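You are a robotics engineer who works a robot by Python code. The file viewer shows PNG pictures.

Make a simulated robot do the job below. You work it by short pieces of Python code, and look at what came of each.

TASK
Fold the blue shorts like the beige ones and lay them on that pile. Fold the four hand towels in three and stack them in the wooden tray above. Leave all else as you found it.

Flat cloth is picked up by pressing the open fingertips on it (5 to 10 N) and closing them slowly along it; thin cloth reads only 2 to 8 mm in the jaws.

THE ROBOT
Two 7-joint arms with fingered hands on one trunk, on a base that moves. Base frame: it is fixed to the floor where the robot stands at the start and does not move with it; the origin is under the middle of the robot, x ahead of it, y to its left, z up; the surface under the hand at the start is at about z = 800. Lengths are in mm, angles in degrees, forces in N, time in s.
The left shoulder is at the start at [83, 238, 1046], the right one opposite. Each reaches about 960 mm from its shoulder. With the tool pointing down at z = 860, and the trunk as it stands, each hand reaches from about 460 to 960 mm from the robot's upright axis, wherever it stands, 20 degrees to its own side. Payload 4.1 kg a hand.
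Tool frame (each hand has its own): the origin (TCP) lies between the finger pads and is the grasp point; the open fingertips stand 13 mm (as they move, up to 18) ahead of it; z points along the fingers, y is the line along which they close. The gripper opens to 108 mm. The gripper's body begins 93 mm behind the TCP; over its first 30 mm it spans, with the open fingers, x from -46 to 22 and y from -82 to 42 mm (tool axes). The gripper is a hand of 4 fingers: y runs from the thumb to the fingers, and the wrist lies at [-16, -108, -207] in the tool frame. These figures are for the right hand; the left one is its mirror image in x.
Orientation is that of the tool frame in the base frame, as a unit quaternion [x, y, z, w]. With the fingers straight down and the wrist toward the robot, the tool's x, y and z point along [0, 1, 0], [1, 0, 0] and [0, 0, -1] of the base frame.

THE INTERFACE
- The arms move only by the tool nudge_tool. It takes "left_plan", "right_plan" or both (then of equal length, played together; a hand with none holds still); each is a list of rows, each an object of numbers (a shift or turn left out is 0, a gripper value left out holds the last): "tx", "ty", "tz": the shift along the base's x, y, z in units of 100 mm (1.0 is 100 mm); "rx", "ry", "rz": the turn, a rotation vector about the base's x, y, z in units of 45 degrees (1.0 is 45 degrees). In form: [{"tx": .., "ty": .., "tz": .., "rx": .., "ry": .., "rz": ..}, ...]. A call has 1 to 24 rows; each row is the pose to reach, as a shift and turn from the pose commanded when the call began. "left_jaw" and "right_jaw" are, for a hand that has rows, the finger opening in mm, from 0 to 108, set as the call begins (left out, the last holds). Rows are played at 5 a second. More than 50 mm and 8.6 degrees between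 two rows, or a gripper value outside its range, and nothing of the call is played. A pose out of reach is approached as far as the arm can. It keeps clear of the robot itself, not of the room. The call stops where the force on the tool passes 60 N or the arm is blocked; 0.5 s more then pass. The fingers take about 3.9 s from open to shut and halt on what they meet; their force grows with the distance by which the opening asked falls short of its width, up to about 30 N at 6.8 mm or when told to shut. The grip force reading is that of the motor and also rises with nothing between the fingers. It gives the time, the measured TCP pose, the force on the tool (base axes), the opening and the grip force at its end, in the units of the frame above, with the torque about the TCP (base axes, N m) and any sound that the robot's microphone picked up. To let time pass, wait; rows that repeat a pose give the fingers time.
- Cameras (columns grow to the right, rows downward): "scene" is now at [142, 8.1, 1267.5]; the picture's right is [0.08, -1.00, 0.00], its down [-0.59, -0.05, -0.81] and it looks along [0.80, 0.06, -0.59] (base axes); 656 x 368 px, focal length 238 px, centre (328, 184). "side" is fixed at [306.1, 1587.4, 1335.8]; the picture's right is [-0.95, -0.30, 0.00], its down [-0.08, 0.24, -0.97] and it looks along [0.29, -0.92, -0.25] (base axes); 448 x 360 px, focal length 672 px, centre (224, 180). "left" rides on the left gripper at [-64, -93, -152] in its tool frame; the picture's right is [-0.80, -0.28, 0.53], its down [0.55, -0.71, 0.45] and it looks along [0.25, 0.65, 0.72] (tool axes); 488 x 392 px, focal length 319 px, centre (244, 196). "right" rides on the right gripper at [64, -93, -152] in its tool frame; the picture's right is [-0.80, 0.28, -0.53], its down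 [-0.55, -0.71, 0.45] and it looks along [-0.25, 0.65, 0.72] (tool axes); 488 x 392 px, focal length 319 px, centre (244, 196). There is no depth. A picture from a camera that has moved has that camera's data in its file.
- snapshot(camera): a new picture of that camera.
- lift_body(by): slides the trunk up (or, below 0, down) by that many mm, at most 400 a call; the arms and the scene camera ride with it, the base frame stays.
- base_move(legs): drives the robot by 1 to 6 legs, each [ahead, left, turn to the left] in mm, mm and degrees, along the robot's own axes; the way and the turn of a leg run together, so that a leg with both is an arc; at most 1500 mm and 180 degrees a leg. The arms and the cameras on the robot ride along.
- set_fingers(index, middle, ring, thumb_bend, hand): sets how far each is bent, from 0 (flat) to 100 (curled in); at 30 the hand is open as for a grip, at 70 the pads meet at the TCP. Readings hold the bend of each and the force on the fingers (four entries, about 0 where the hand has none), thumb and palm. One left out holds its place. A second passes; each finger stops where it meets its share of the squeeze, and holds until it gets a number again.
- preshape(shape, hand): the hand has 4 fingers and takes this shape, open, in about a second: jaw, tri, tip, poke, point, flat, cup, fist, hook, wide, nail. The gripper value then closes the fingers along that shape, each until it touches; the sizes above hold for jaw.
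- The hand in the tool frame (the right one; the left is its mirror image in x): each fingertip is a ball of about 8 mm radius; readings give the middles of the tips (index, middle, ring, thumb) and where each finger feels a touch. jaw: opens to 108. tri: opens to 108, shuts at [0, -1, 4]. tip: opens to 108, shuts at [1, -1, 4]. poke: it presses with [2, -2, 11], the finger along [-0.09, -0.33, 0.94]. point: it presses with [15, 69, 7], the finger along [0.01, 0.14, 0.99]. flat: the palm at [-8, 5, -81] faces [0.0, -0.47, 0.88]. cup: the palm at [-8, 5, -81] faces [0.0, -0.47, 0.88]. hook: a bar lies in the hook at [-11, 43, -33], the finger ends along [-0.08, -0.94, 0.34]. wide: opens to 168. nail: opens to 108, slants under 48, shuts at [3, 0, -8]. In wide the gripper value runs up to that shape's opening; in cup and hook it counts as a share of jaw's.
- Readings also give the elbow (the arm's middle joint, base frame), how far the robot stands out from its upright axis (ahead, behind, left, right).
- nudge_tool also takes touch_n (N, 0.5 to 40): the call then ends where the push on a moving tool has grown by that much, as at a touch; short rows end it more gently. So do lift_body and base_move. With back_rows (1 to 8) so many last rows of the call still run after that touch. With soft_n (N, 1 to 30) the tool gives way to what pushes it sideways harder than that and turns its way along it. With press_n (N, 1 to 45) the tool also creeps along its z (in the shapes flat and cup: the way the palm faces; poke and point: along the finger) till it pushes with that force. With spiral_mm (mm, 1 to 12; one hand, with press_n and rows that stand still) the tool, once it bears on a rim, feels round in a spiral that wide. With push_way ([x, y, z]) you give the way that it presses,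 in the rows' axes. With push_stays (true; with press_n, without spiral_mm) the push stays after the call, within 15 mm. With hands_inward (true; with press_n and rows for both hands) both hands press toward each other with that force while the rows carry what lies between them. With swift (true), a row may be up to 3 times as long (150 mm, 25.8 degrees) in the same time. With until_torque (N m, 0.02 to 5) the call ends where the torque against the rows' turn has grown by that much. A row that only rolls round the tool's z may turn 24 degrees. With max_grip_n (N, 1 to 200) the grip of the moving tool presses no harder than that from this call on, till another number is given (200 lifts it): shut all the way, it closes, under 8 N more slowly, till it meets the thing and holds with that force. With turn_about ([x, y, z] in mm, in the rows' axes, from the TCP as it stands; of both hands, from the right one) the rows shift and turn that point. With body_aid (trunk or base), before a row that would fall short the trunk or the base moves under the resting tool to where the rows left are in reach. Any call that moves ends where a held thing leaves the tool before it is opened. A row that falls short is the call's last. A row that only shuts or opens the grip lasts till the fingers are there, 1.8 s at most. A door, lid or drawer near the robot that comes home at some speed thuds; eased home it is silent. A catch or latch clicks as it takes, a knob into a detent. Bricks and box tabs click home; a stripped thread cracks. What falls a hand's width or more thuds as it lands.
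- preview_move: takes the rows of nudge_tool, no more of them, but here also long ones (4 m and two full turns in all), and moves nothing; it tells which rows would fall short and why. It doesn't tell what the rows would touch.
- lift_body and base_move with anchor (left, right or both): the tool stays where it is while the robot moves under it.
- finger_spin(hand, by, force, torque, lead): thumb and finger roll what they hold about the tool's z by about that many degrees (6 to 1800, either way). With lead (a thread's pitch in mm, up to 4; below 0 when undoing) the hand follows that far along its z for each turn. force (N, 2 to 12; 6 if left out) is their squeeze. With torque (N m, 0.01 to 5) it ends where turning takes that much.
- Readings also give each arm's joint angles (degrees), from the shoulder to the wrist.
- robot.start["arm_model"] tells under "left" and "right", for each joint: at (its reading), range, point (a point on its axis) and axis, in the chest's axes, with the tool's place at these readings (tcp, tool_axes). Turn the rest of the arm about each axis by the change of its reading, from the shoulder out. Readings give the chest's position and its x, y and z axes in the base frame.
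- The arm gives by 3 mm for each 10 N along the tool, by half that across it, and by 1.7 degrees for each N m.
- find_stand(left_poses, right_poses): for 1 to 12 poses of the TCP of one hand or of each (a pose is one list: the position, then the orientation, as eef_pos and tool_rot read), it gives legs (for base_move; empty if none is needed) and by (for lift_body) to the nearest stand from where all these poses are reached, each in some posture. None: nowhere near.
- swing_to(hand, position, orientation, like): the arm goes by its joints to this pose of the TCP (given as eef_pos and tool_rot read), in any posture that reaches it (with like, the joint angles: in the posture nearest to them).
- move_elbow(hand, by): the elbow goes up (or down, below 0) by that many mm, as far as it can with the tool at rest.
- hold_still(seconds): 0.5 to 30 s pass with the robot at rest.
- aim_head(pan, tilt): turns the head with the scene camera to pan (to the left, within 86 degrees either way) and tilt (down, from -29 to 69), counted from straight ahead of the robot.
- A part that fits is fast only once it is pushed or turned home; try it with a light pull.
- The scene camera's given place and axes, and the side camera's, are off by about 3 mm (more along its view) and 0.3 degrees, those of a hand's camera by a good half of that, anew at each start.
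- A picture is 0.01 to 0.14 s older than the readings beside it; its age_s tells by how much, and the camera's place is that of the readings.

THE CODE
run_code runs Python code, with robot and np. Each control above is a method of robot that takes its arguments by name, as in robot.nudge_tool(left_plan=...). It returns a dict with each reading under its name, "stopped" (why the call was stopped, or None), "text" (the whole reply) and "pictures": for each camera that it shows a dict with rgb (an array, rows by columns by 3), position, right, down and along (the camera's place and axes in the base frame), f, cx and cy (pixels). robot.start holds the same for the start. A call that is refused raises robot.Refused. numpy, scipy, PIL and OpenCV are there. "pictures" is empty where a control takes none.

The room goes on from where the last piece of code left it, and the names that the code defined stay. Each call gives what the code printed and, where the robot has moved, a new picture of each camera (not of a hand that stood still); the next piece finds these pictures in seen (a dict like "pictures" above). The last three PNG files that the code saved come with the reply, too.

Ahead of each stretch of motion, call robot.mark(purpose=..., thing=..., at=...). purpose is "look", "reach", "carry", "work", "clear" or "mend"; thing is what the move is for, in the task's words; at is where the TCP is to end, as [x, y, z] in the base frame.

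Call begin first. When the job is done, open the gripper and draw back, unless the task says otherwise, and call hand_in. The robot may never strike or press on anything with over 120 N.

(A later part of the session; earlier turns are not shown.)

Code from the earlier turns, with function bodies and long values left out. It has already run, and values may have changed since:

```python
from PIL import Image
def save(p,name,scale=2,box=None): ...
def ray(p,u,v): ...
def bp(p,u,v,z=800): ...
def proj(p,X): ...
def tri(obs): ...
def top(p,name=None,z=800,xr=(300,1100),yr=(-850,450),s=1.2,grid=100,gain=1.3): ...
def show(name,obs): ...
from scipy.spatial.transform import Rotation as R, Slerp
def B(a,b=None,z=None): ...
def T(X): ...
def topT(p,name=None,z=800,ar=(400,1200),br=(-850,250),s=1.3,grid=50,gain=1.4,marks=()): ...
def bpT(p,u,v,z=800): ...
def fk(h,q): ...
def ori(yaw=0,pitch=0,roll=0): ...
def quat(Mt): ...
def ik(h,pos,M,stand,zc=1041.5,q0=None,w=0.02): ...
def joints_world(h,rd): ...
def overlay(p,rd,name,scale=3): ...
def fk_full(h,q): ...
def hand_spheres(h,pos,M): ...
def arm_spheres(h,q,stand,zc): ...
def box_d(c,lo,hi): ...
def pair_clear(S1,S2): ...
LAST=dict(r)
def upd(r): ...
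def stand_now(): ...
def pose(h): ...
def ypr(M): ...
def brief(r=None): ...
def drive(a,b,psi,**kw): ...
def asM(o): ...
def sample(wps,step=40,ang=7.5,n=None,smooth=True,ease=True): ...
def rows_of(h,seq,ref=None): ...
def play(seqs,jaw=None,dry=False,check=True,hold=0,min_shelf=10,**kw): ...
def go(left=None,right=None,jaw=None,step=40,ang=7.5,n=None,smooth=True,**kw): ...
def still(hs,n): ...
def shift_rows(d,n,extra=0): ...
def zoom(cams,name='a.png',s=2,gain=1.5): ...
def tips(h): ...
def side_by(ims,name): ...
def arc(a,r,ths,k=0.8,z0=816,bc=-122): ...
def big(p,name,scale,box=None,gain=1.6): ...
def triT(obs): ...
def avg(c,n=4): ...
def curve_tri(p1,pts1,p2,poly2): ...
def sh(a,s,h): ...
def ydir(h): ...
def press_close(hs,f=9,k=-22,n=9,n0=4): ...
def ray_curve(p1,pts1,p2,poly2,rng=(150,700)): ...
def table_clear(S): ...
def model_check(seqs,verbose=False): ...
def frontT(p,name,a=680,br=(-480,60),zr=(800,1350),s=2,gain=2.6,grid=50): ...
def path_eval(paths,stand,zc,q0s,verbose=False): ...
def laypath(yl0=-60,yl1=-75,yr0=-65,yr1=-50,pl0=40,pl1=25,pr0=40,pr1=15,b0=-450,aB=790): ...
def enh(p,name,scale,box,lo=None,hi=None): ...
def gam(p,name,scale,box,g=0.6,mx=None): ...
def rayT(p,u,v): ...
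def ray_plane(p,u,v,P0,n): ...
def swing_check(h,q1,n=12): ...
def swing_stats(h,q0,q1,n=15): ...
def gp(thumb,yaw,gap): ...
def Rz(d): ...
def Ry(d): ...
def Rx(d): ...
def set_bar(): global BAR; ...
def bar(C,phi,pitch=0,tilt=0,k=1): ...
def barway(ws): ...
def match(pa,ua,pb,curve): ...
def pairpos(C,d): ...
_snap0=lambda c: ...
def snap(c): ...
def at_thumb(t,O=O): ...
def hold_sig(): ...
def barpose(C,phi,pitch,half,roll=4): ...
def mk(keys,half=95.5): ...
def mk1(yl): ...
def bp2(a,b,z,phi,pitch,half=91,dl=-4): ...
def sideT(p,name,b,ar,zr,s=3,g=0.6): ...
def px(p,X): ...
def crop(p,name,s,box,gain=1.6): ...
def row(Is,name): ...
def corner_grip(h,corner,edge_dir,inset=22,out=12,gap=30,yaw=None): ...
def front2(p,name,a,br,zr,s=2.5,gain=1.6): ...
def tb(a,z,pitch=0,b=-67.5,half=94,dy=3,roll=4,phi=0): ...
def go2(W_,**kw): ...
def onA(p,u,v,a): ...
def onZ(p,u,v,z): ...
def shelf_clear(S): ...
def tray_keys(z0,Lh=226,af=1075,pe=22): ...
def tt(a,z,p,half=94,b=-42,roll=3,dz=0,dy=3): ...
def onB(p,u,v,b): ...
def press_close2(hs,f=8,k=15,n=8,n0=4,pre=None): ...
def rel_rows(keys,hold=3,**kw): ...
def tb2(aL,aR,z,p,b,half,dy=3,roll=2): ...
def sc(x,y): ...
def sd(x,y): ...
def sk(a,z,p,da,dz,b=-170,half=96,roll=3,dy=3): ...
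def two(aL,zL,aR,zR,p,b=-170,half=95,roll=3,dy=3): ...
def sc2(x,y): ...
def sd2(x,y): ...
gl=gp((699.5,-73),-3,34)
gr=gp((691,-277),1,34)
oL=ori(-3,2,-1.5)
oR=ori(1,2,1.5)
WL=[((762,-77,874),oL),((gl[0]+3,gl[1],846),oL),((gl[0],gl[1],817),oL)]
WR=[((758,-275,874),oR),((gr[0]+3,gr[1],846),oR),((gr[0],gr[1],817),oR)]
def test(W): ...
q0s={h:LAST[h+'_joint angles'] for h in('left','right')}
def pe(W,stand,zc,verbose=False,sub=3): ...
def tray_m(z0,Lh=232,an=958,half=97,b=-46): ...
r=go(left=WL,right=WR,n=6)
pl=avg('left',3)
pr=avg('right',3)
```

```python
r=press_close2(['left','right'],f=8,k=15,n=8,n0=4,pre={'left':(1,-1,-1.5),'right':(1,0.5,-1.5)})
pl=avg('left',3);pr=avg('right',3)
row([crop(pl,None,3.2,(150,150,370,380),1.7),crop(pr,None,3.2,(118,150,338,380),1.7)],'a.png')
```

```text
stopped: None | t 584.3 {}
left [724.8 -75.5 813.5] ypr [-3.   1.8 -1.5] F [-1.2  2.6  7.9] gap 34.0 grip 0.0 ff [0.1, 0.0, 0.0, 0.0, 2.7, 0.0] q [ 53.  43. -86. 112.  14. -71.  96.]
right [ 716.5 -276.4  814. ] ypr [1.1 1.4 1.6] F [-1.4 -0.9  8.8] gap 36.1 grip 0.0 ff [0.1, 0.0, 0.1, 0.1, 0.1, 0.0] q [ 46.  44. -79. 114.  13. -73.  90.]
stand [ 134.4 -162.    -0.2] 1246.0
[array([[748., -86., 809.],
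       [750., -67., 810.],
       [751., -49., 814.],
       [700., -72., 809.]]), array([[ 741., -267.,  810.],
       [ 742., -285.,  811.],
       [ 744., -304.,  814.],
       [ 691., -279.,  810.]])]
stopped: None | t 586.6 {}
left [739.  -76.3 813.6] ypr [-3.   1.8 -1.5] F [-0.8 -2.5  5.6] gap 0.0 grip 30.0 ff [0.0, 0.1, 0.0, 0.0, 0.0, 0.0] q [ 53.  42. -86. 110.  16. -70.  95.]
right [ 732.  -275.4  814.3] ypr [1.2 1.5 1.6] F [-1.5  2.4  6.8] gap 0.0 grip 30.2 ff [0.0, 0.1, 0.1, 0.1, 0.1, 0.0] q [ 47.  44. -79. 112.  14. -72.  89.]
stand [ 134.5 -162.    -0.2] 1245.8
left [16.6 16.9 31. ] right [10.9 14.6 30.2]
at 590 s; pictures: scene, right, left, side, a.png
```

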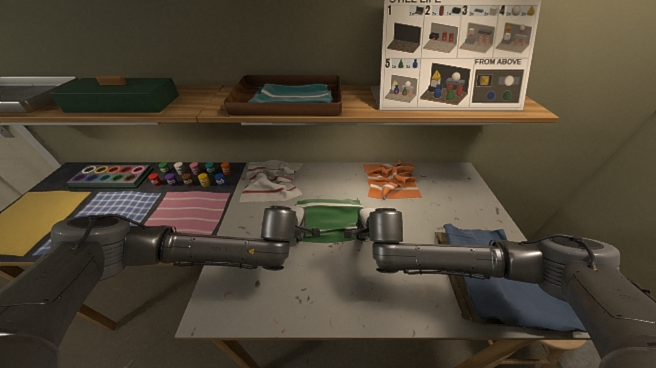

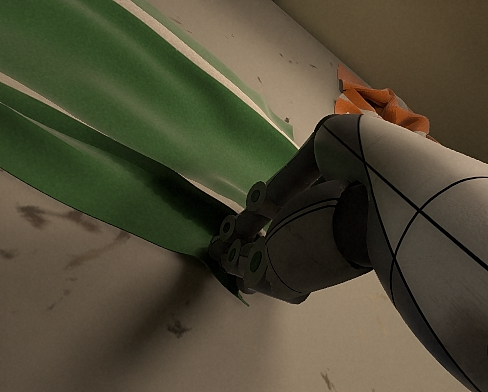

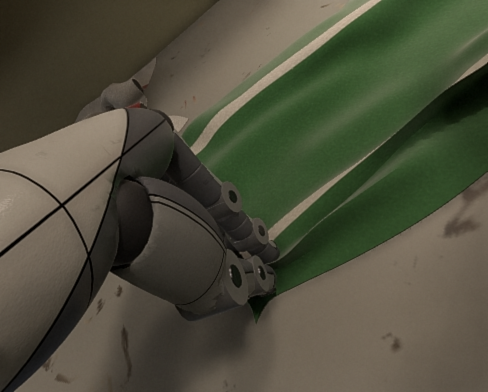

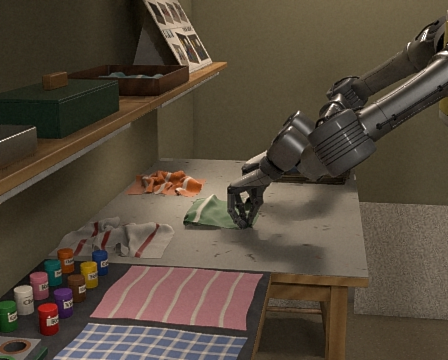

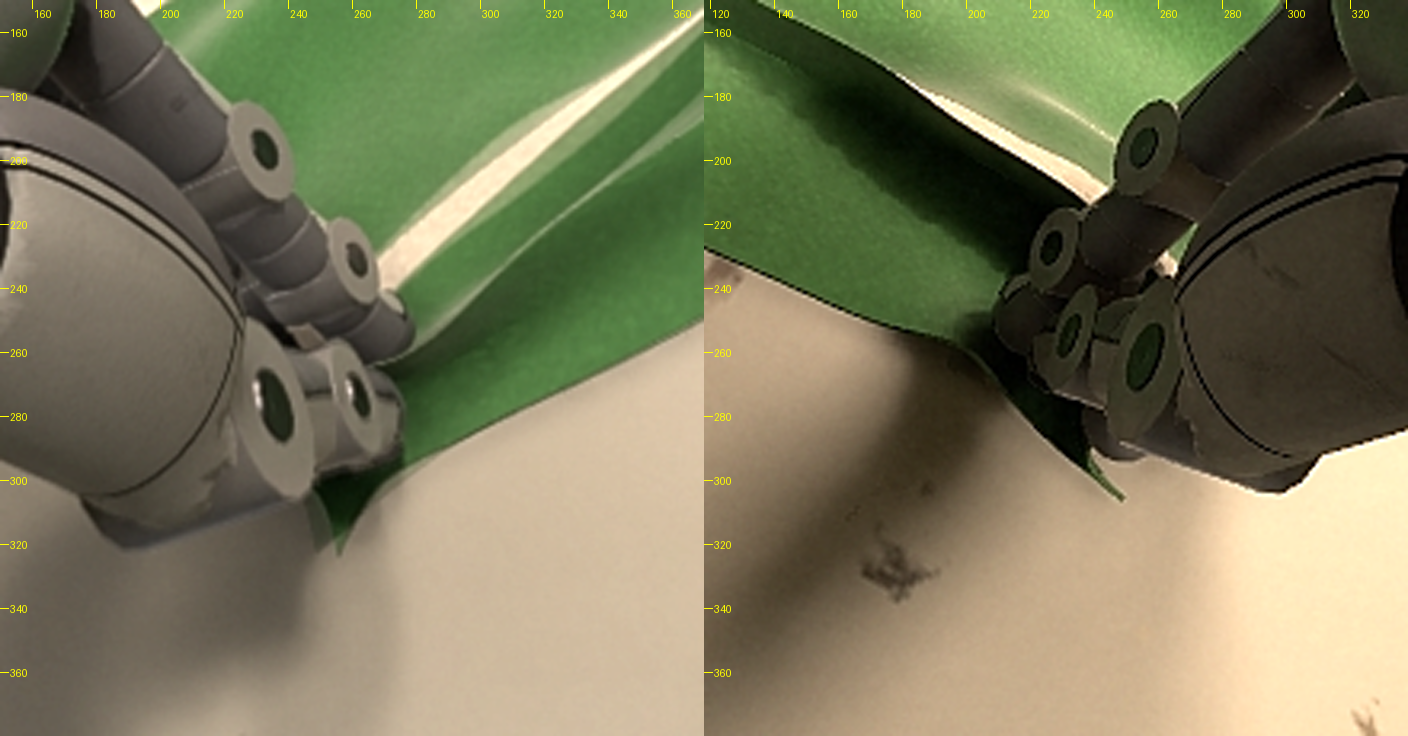

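```python
print(LAST['right_fingertips'],LAST['left_fingertips'])
robot.mark(purpose='mend',thing='green hand towel',at=B(700,-63,1025).tolist())
W=[((( 739,-76,832),ori(-3,2,-2)),((733,-275,832),ori(1.5,2,2))),tb(735,866,2,b=-174,half=99,roll=2.5)]
r=go2(W,step=16);brief(r);hold_sig()
pl=avg('left',3);pr=avg('right',3)
row([crop(pl,None,3.2,(150,150,370,380),1.7),crop(pr,None,3.2,(118,150,338,380),1.9)],'a.png')
```

```text
[[9.2, 0.4, 3.9], [-10.3, 0.6, 4.7], [-27.2, -0.1, 0.0], [1.8, -7.6, 3.8]] [[-9.6, 0.2, 4.6], [8.5, 2.2, 4.6], [28.0, 1.2, -0.2], [0.7, -12.8, 4.2]]
4 rows {'shelf': 184, 'pair': 41, 'table': 137, 'err': 0} reach ok
stopped: None | t 592.4 {}
left [736.  -74.2 864.3] ypr [-3.   2.2 -2.3] F [ 0.7 -1.2 -0.4] gap 0.0 grip 30.4 ff [0.0, 0.0, 0.0, 0.1, 0.1, 0.0] q [ 56.  45. -83. 117.  20. -74.  94.]
right [ 735.1 -273.5  863.3] ypr [2.8 2.  2.4] F [ 0.9  1.3 -0.1] gap 0.0 grip 3.3 ff [0.0, 0.0, 0.1, 0.0, 0.1, 0.0] q [ 50.  46. -76. 118.  19. -74.  87.]
stand [ 134.5 -162.    -0.2] 1246.0
left [16.1 16.8 30.8] right [11.7 12.9 30.1]
at 592 s; pictures: scene, right, left, side, a.png
```

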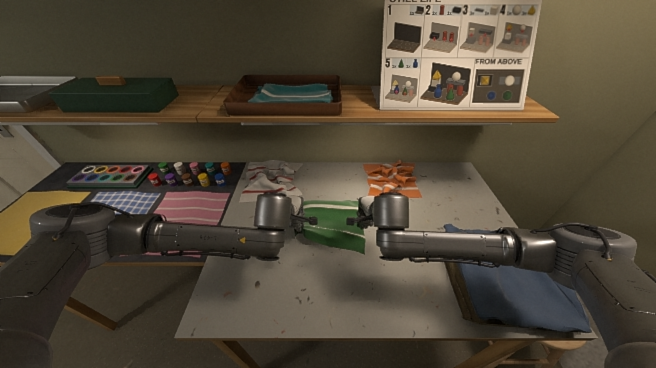

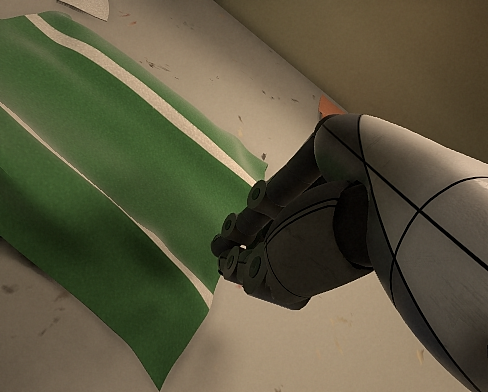

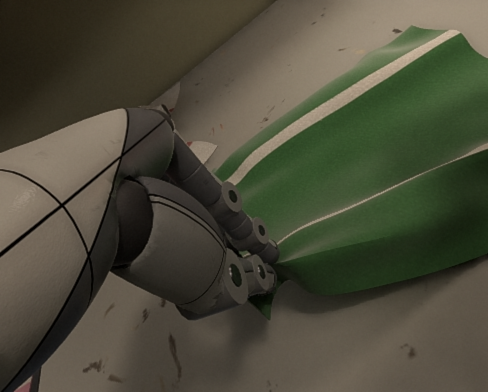

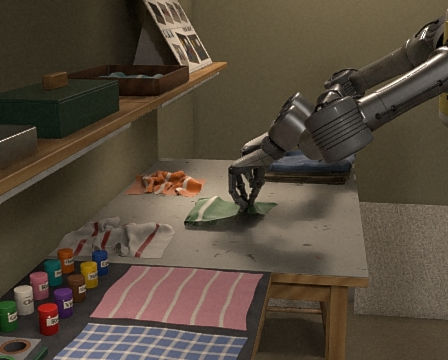

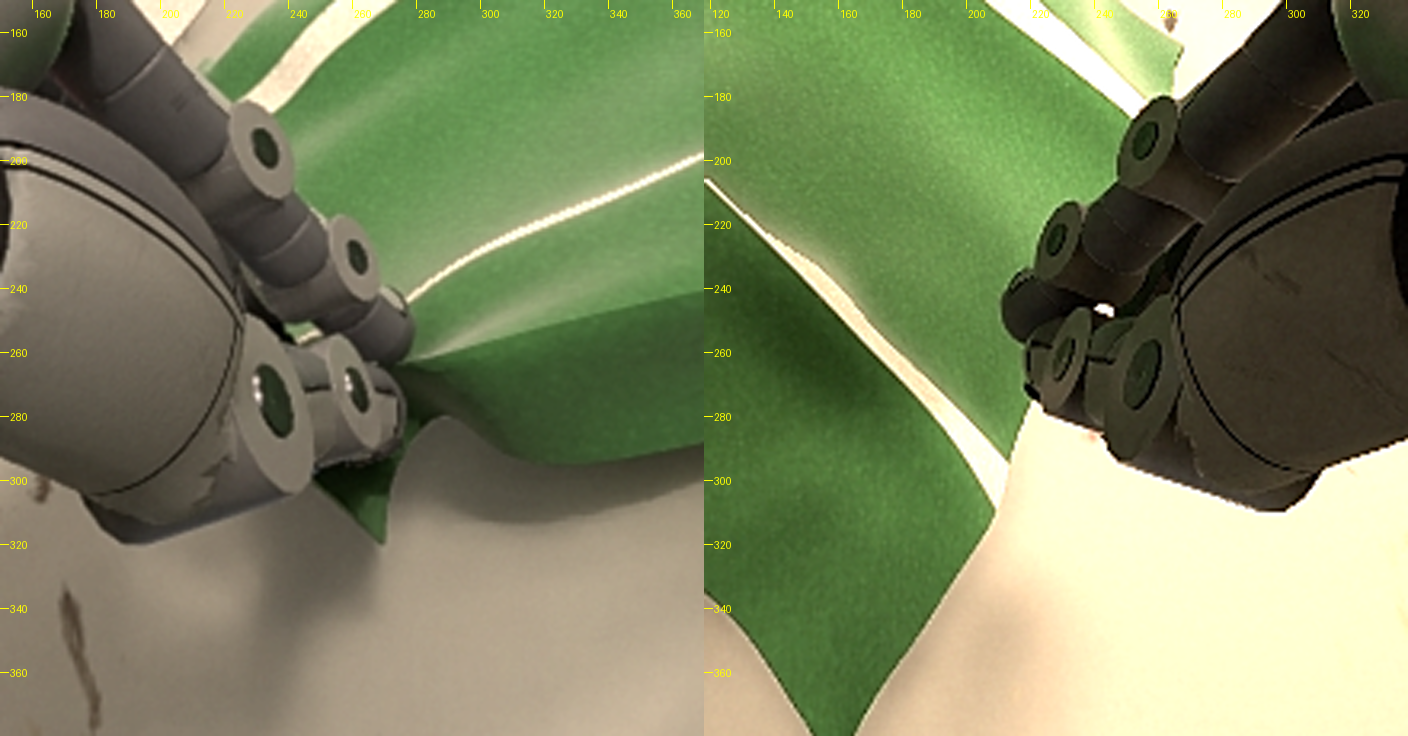

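```python
pl=avg('left',4);pr=avg('right',4);ps=avg('scene',8);pd=avg('side',8)
I1=topT(pr,None,z=802,ar=(640,860),br=(-340,-140),s=3.2,gain=1.7,grid=20)
I2=topT(ps,None,z=802,ar=(640,860),br=(-340,-140),s=3.2,gain=1.7,grid=20)
row([I1,I2],'a.png')
sideT(pd,'b.png',-290,(640,900),(780,900),s=4)
I3=topT(pl,'c.png',z=802,ar=(640,900),br=(-340,-40),s=3,gain=1.7,grid=20)
```

```text
at 592 s; pictures: a.png, b.png, c.png
```

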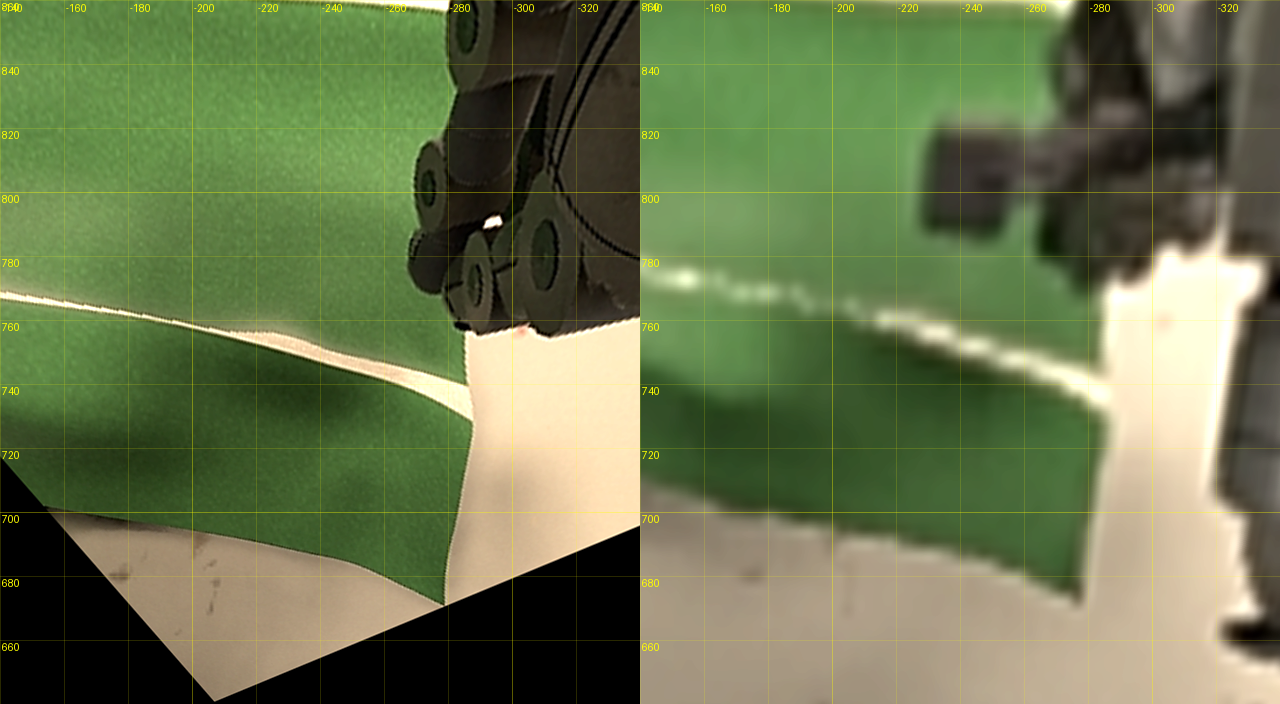

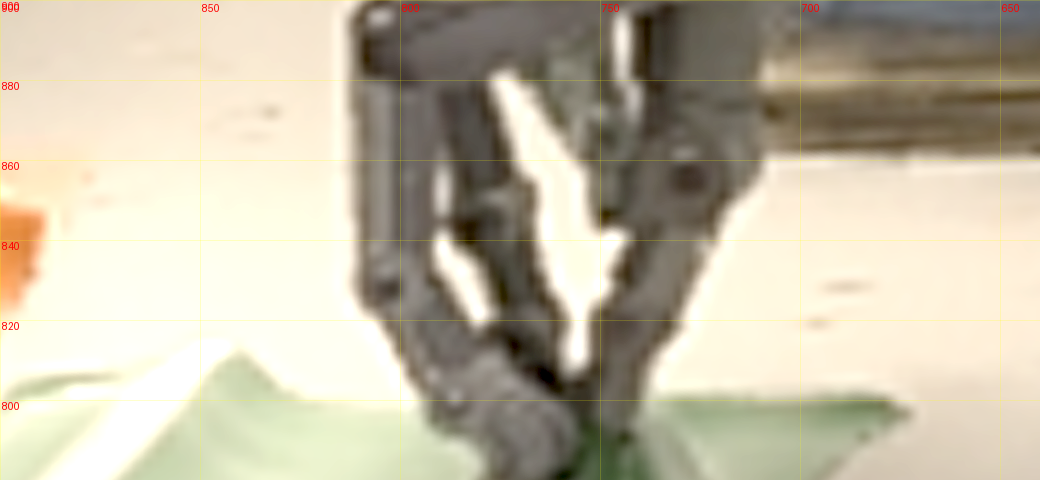

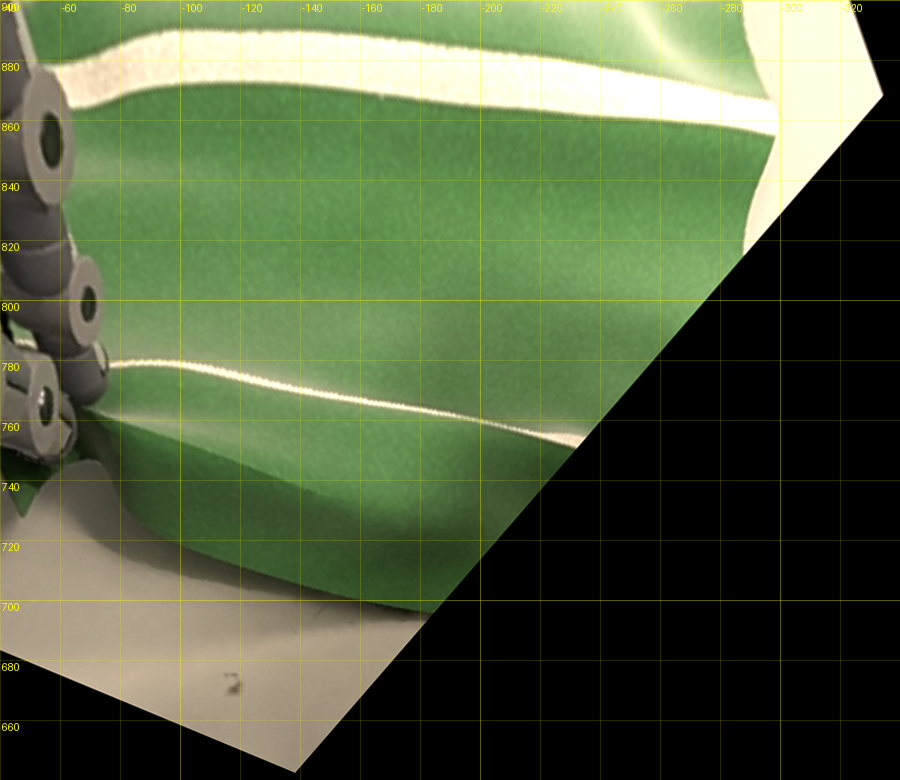

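```python
gr=gp((691,-254),-4,42);print(gr);oR=ori(-4,3,1.5)
robot.mark(purpose='mend',thing='green hand towel',at=B(gr[0]+19,gr[1],814).tolist())
r=go(right=[((724,-262,856),ori(-1,2.5,2)),((gr[0],gr[1],842),oR),((gr[0],gr[1],818),oR)],jaw=42,n=9);brief(r);print(np.round(tips('right')))
pr=avg('right',3);I1=crop(pr,None,3.2,(118,150,338,380),1.9)
r=press_close2(['right'],f=8,k=19,n=9,n0=4,pre={'right':(0.5,0,-2)});print(LAST['right_fingertips'])
pr=avg('right',3);row([I1,crop(pr,None,3.2,(118,150,338,380),1.9)],'a.png')
```

```text
[ 719.9 -256. ]
9 rows {'shelf': 185, 'pair': 19, 'table': 113, 'err': 0} reach ok
stopped: None | t 594.7 {}
left [735.9 -74.1 863.7] ypr [-3.   2.1 -2.3] F [ 1.  -1.1  0.1] gap 0.0 grip 30.2 ff [0.0, 0.0, 0.0, 0.0, 0.0, 0.0] q [ 56.  45. -83. 117.  20. -74.  94.]
right [ 719.9 -255.8  816.9] ypr [-4.1  3.   1.5] F [1.5 1.6 1.6] gap 42.8 grip 0.0 ff [0.0, 0.0, 0.0, 0.0, 0.0, 0.1] q [ 46.  40. -79. 113.  11. -80.  95.]
stand [ 134.5 -162.    -0.2] 1245.3
[[ 750. -248.  814.]
 [ 747. -266.  815.]
 [ 747. -286.  818.]
 [ 691. -256.  813.]]
stopped: None | t 596.0 {}
left [735.7 -74.1 863.8] ypr [-3.   2.1 -2.3] F [ 1.7 -1.2  0.4] gap 0.0 grip 30.2 ff [0.1, 0.0, 0.0, 0.0, 0.1, 0.0] q [ 56.  45. -83. 117.  20. -74.  94.]
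right [ 720.3 -255.7  814.7] ypr [-3.9  2.7  1.5] F [0.1 0.3 7.8] gap 43.0 grip 0.1 ff [0.0, 0.0, 0.1, 0.0, 0.1, 0.0] q [ 46.  40. -79. 113.  11. -80.  94.]
stand [ 134.4 -162.    -0.2] 1245.3
[array([[ 750., -248.,  811.],
       [ 748., -266.,  812.],
       [ 747., -286.,  815.],
       [ 690., -255.,  811.]])]
stopped: None | t 598.5 {}
left [735.7 -74.1 863.9] ypr [-3.   2.1 -2.3] F [ 2.  -1.2  0.6] gap 0.0 grip 30.3 ff [0.0, 0.0, 0.0, 0.1, 0.1, 0.0] q [ 56.  45. -83. 117.  20. -74.  94.]
right [ 740.3 -257.1  815.3] ypr [-4.1  3.2  1.6] F [1.3 0.7 7.2] gap 0.0 grip 30.1 ff [0.0, 0.0, 0.1, 0.0, 0.0, 0.1] q [ 47.  39. -78. 110.  12. -78.  93.]
stand [ 134.5 -162.    -0.2] 1245.3
left [16.1 16.8 30.8] right [17.6 15.9 30.5] 
[[6.7, 2.9, 4.9], [-7.4, 0.7, 3.9], [-27.0, 0.5, 0.1], [0.2, -13.2, 2.3]]
at 599 s; pictures: scene, right, side, a.png
```

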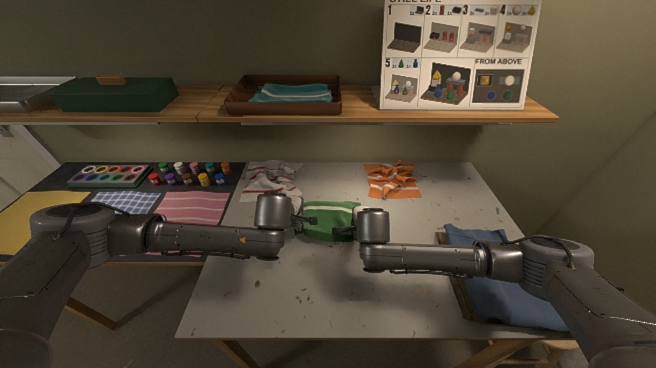

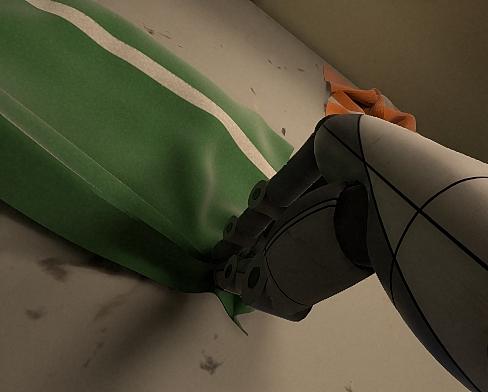

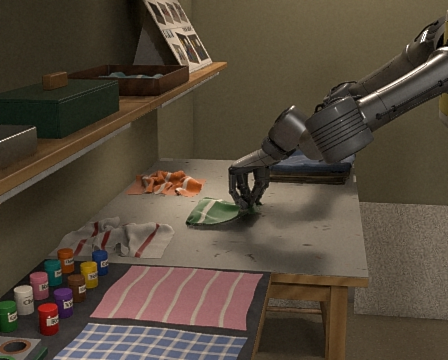

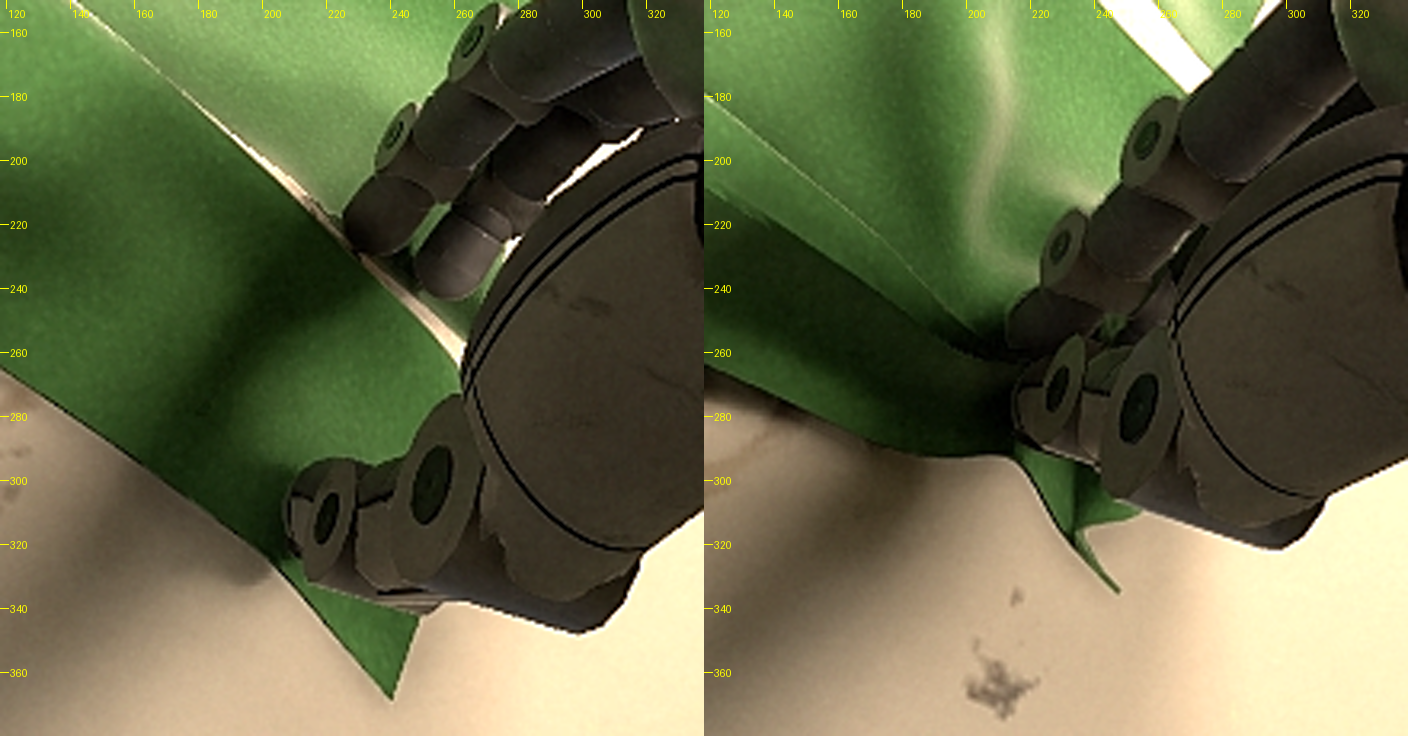

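```python
robot.mark(purpose='mend',thing='green hand towel',at=B(722,-65,1025).tolist())
W=[(((736,-73,872),ori(-3,2,-2.5)),((739,-260,845),ori(-1,3,2))),tb(736,905,3,b=-166,half=96,roll=3),tb(730,970,5,b=-163,half=97,roll=3),tb(722,1028,8,b=-162,half=97,roll=3)]
r=go2(W,step=28);brief(r);hold_sig()
```

```text
8 rows {'shelf': 126, 'pair': 32, 'table': 160, 'err': 0} reach ok
stopped: None | t 601.1 {}
left [ 722.   -64.8 1027.6] ypr [-3.3  7.8 -3.3] F [-1.3 -2.4 -0.1] gap 0.0 grip 29.7 ff [0.1, 0.0, 0.0, 0.0, 0.0, 0.0] q [ 66.  54. -75. 134.  30. -85.  95.]
right [ 721.6 -258.6 1024.8] ypr [3.2 7.9 3.3] F [ 0.5  2.7 -1.9] gap 0.0 grip 30.1 ff [0.1, 0.1, 0.1, 0.0, 0.1, 0.0] q [ 60.  51. -68. 133.  29. -88.  90.]
stand [ 134.4 -162.    -0.2] 1246.2
left [13.9 16.9 31.8] right [14.  14.9 29.6]
at 601 s; pictures: scene, right, left, side
```

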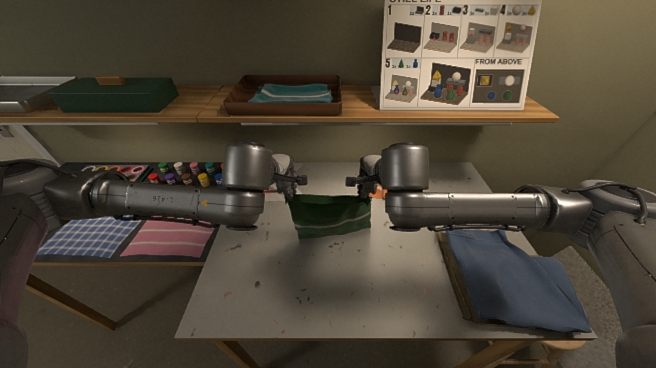

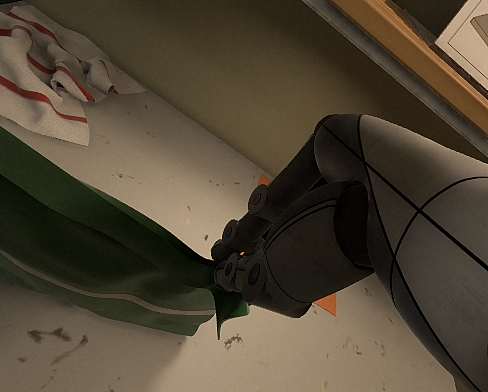

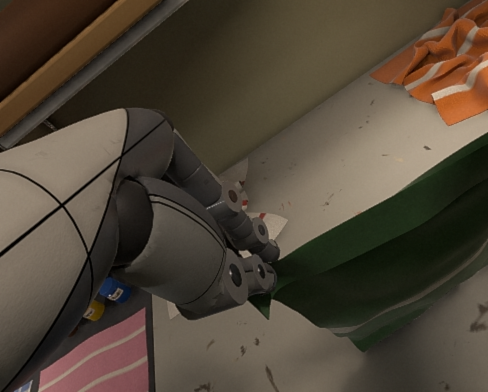

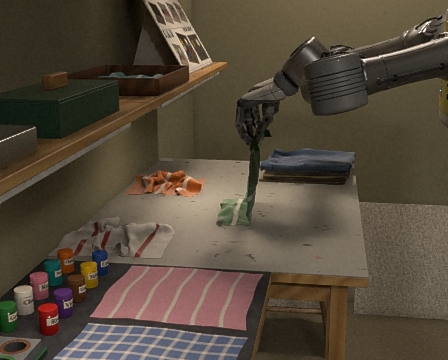

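```python
robot.mark(purpose='carry',thing='green hand towel',at=B(688,53,1152).tolist())
r=upd(robot.lift_body(by=124));r=drive(100,-44,0);brief(r);hold_sig()
ps=avg('scene',6);pd=avg('side',6)
I1=sideT(pd,None,80,(560,820),(780,1200),s=2)
I2=front2(ps,None,685,(-220,130),(780,1200),s=2,gain=2.2)
row([I1,I2],'a.png')
topT(ps,'b.png',z=802,ar=(560,1160),br=(-400,260),s=1.4,gain=1.7)
```

```text
stopped: None | t 606.7 {}
left [ 687.5   58.4 1151.6] ypr [-2.4  8.1 -3.2] F [ 0.8 -1.4 -1.1] gap 0.0 grip 30.0 ff [0.0, 0.0, 0.1, 0.1, 0.1, 0.0] q [ 67.  54. -75. 134.  30. -85.  96.]
right [ 688.4 -134.8 1148.6] ypr [3.6 7.9 3.3] F [0.7 2.8 1. ] gap 0.0 grip 30.2 ff [0.0, 0.0, 0.0, 0.0, 0.0, 0.0] q [ 60.  51. -68. 133.  29. -89.  90.]
stand [ 93.9 -40.1   0.4] 1368.3
left [13.9 16.9 31.8] right [14.  14.9 29.6]
at 609 s; pictures: scene, right, left, side, a.png, b.png
```

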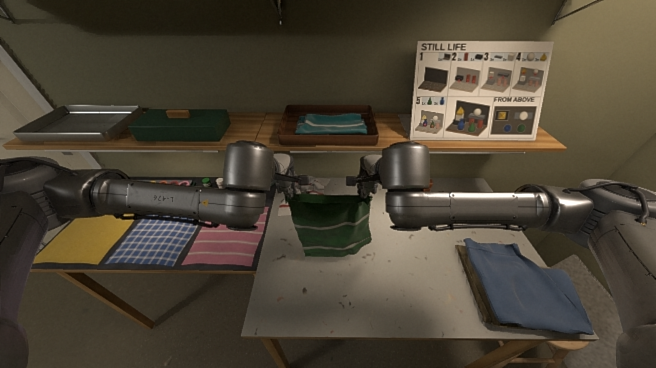

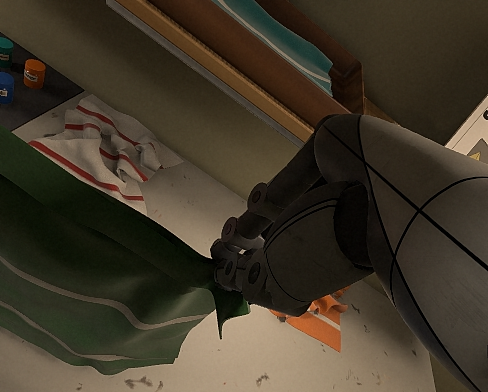

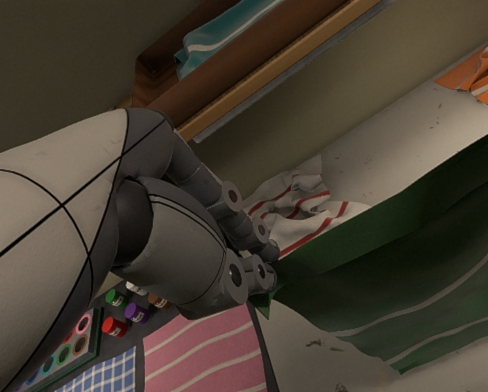

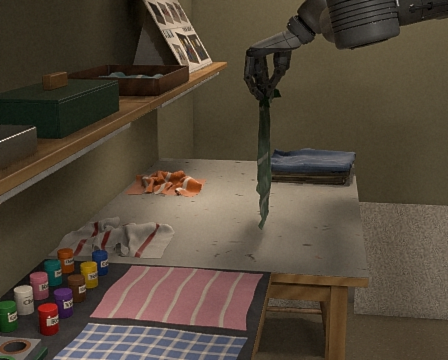

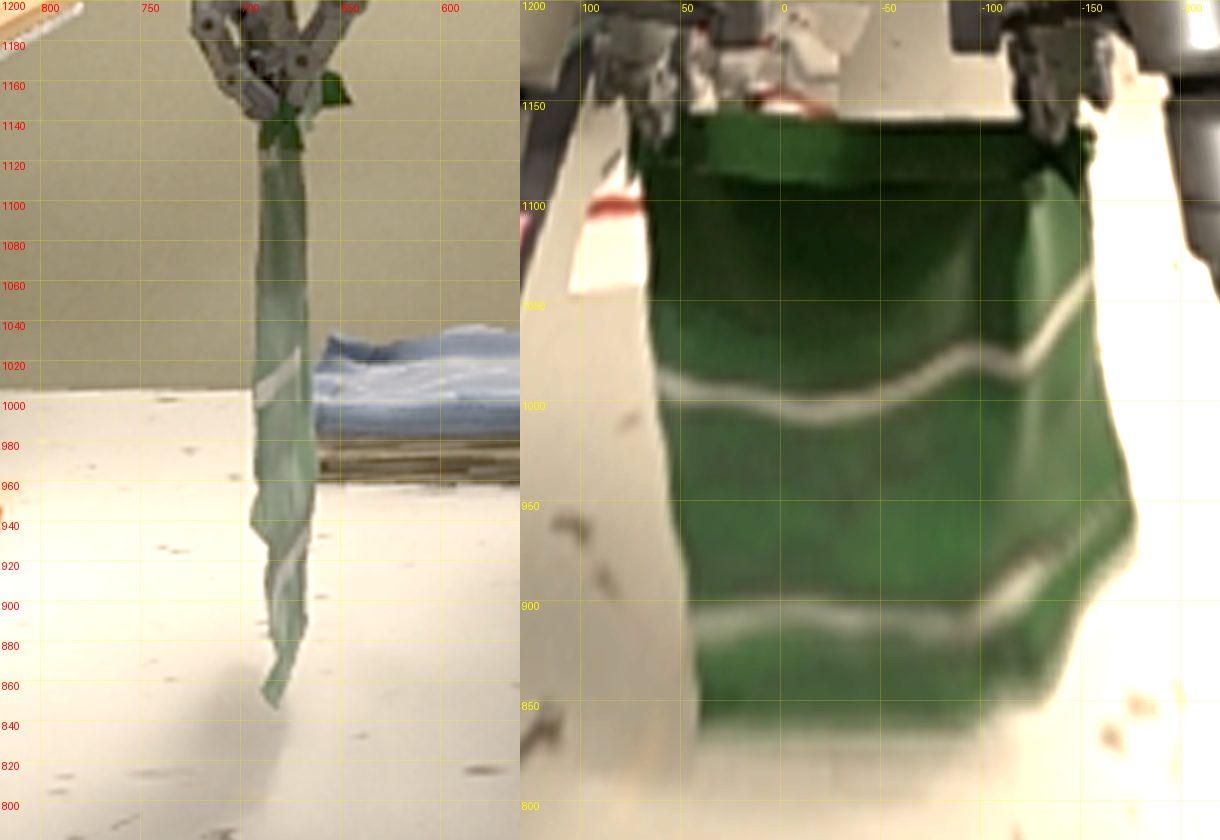

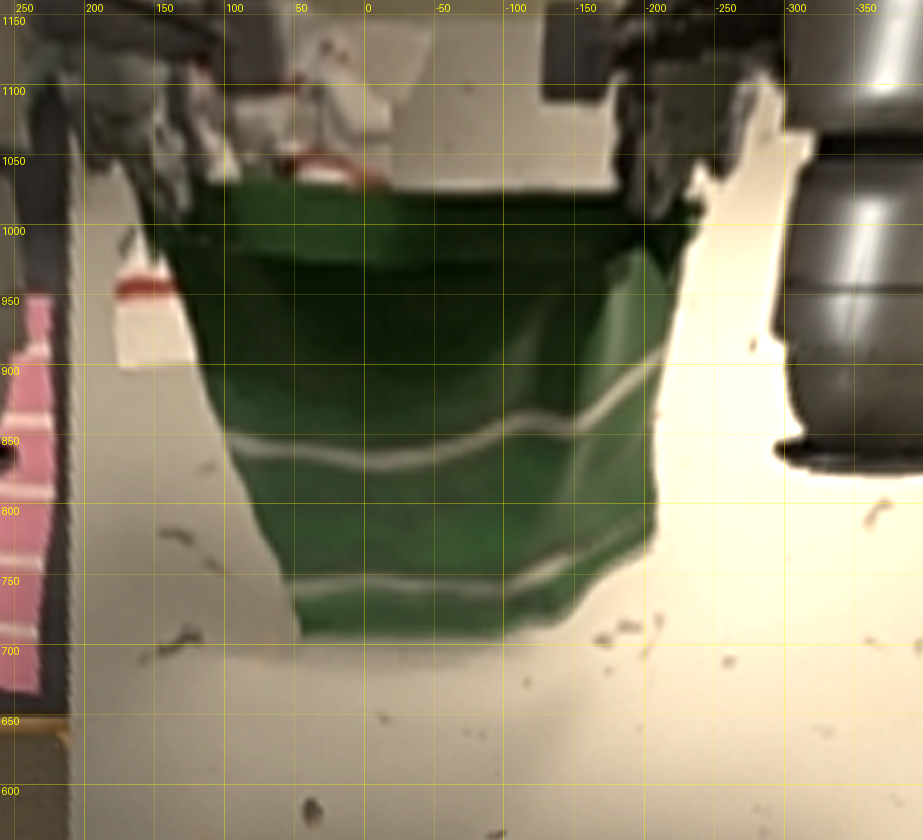

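```python
ps=avg('scene',6);pd=avg('side',6)
I1=sideT(pd,None,60,(560,820),(780,1200),s=2)
I2=front2(ps,None,685,(-220,130),(780,1200),s=2,gain=2.2)
row([I1,I2],'a.png')
pl=avg('left',3);pr=avg('right',3)
row([Image.fromarray(np.clip(pl['rgb']*1.9,0,255).astype(np.uint8)).resize((683,549)),Image.fromarray(np.clip(pr['rgb']*1.9,0,255).astype(np.uint8)).resize((683,549))],'c.png')
```

```text
at 609 s; pictures: a.png, c.png
```

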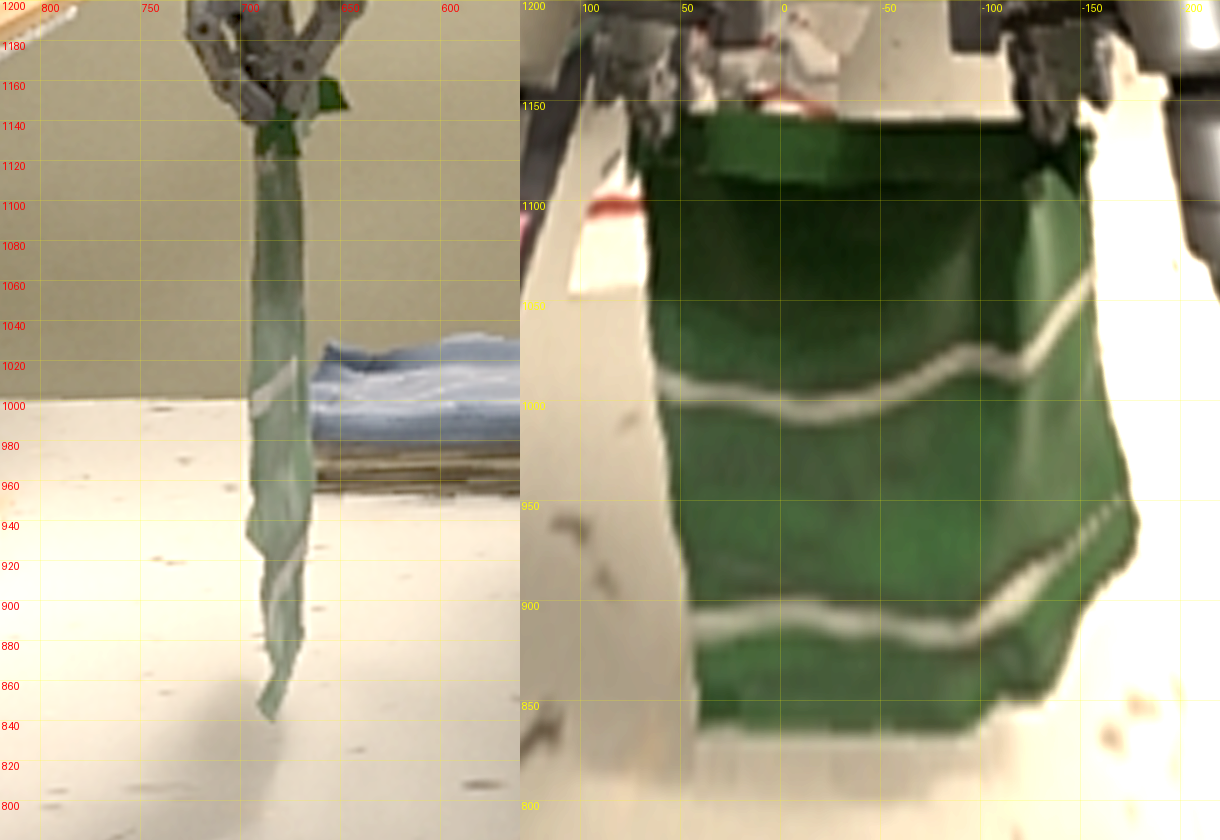

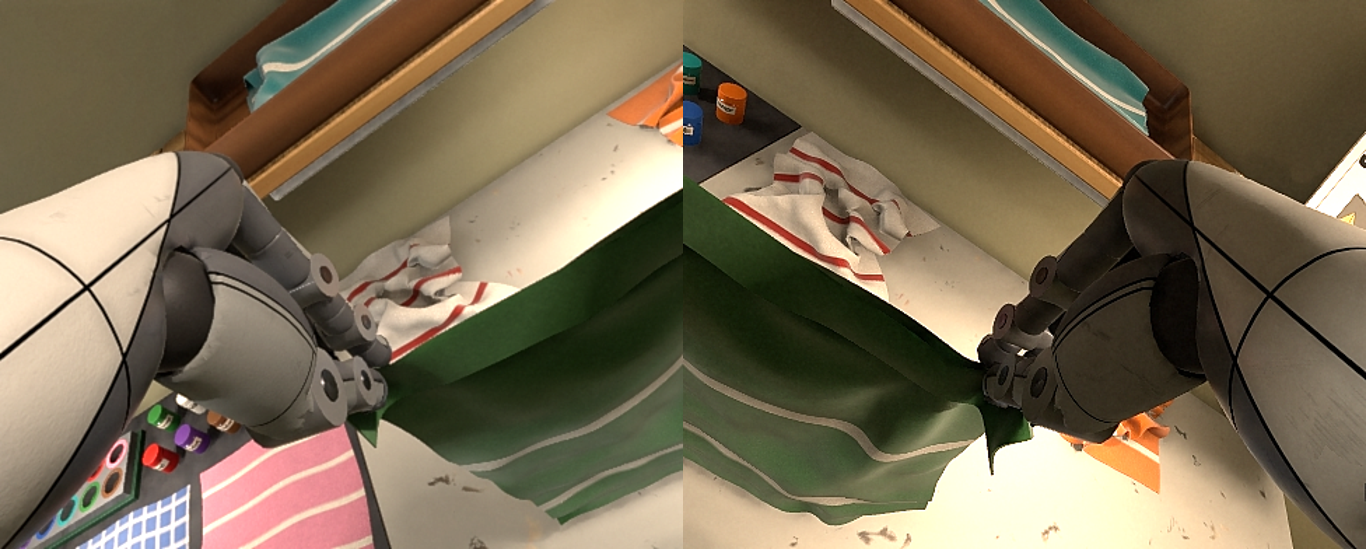

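```python
bc=-46
def s2(a,z,p,da=0,dz=0,half=97,b=None): return sk(a,z,p,da,dz,b=bc if b is None else b,half=half)
robot.mark(purpose='work',thing='green hand towel',at=B(866,bc+97,842).tolist())
W=[s2(650,1142,8,0,-7,b=-41),s2(620,1126,7,0,-10,b=-43),s2(626,1110,6,0,-10,b=-44),s2(660,1082,5,-1,-10),s2(730,1025,3,-2,-10),s2(810,955,0,-3,-9),s2(858,915,-3,-4,-9)]
r=go2(W,step=26);brief(r);hold_sig()
ps=avg('scene',6);pd=avg('side',6)
sideT(pd,'a.png',75,(590,930),(780,960),s=3.6)
topT(ps,'b.png',z=802,ar=(580,940),br=(-230,130),s=2.5,gain=1.7,grid=20)
```

```text
16 rows {'shelf': 60, 'pair': 42, 'table': 210, 'err': 0} reach ok
stopped: None | t 612.4 {}
left [859.4  49.8 919.6] ypr [-3.7 -3.1 -2.7] F [-0.2 -2.5  0.1] gap 0.0 grip 29.6 ff [0.0, 0.0, 0.0, 0.0, 0.1, 0.0] q [ 63.  32. -85.  76.  39. -50.  75.]
right [ 855.6 -143.1  909.8] ypr [ 2.5 -3.4  3. ] F [-0.2  2.6 -0.1] gap 0.0 grip 29.6 ff [0.1, 0.0, 0.1, 0.0, 0.0, 0.0] q [ 57.  32. -76.  76.  35. -53.  71.]
stand [ 93.9 -40.3   0.4] 1367.7
left [13.9 16.9 31.8] right [14.  16.2 29.6]
at 613 s; pictures: scene, right, left, side, a.png, b.png
```

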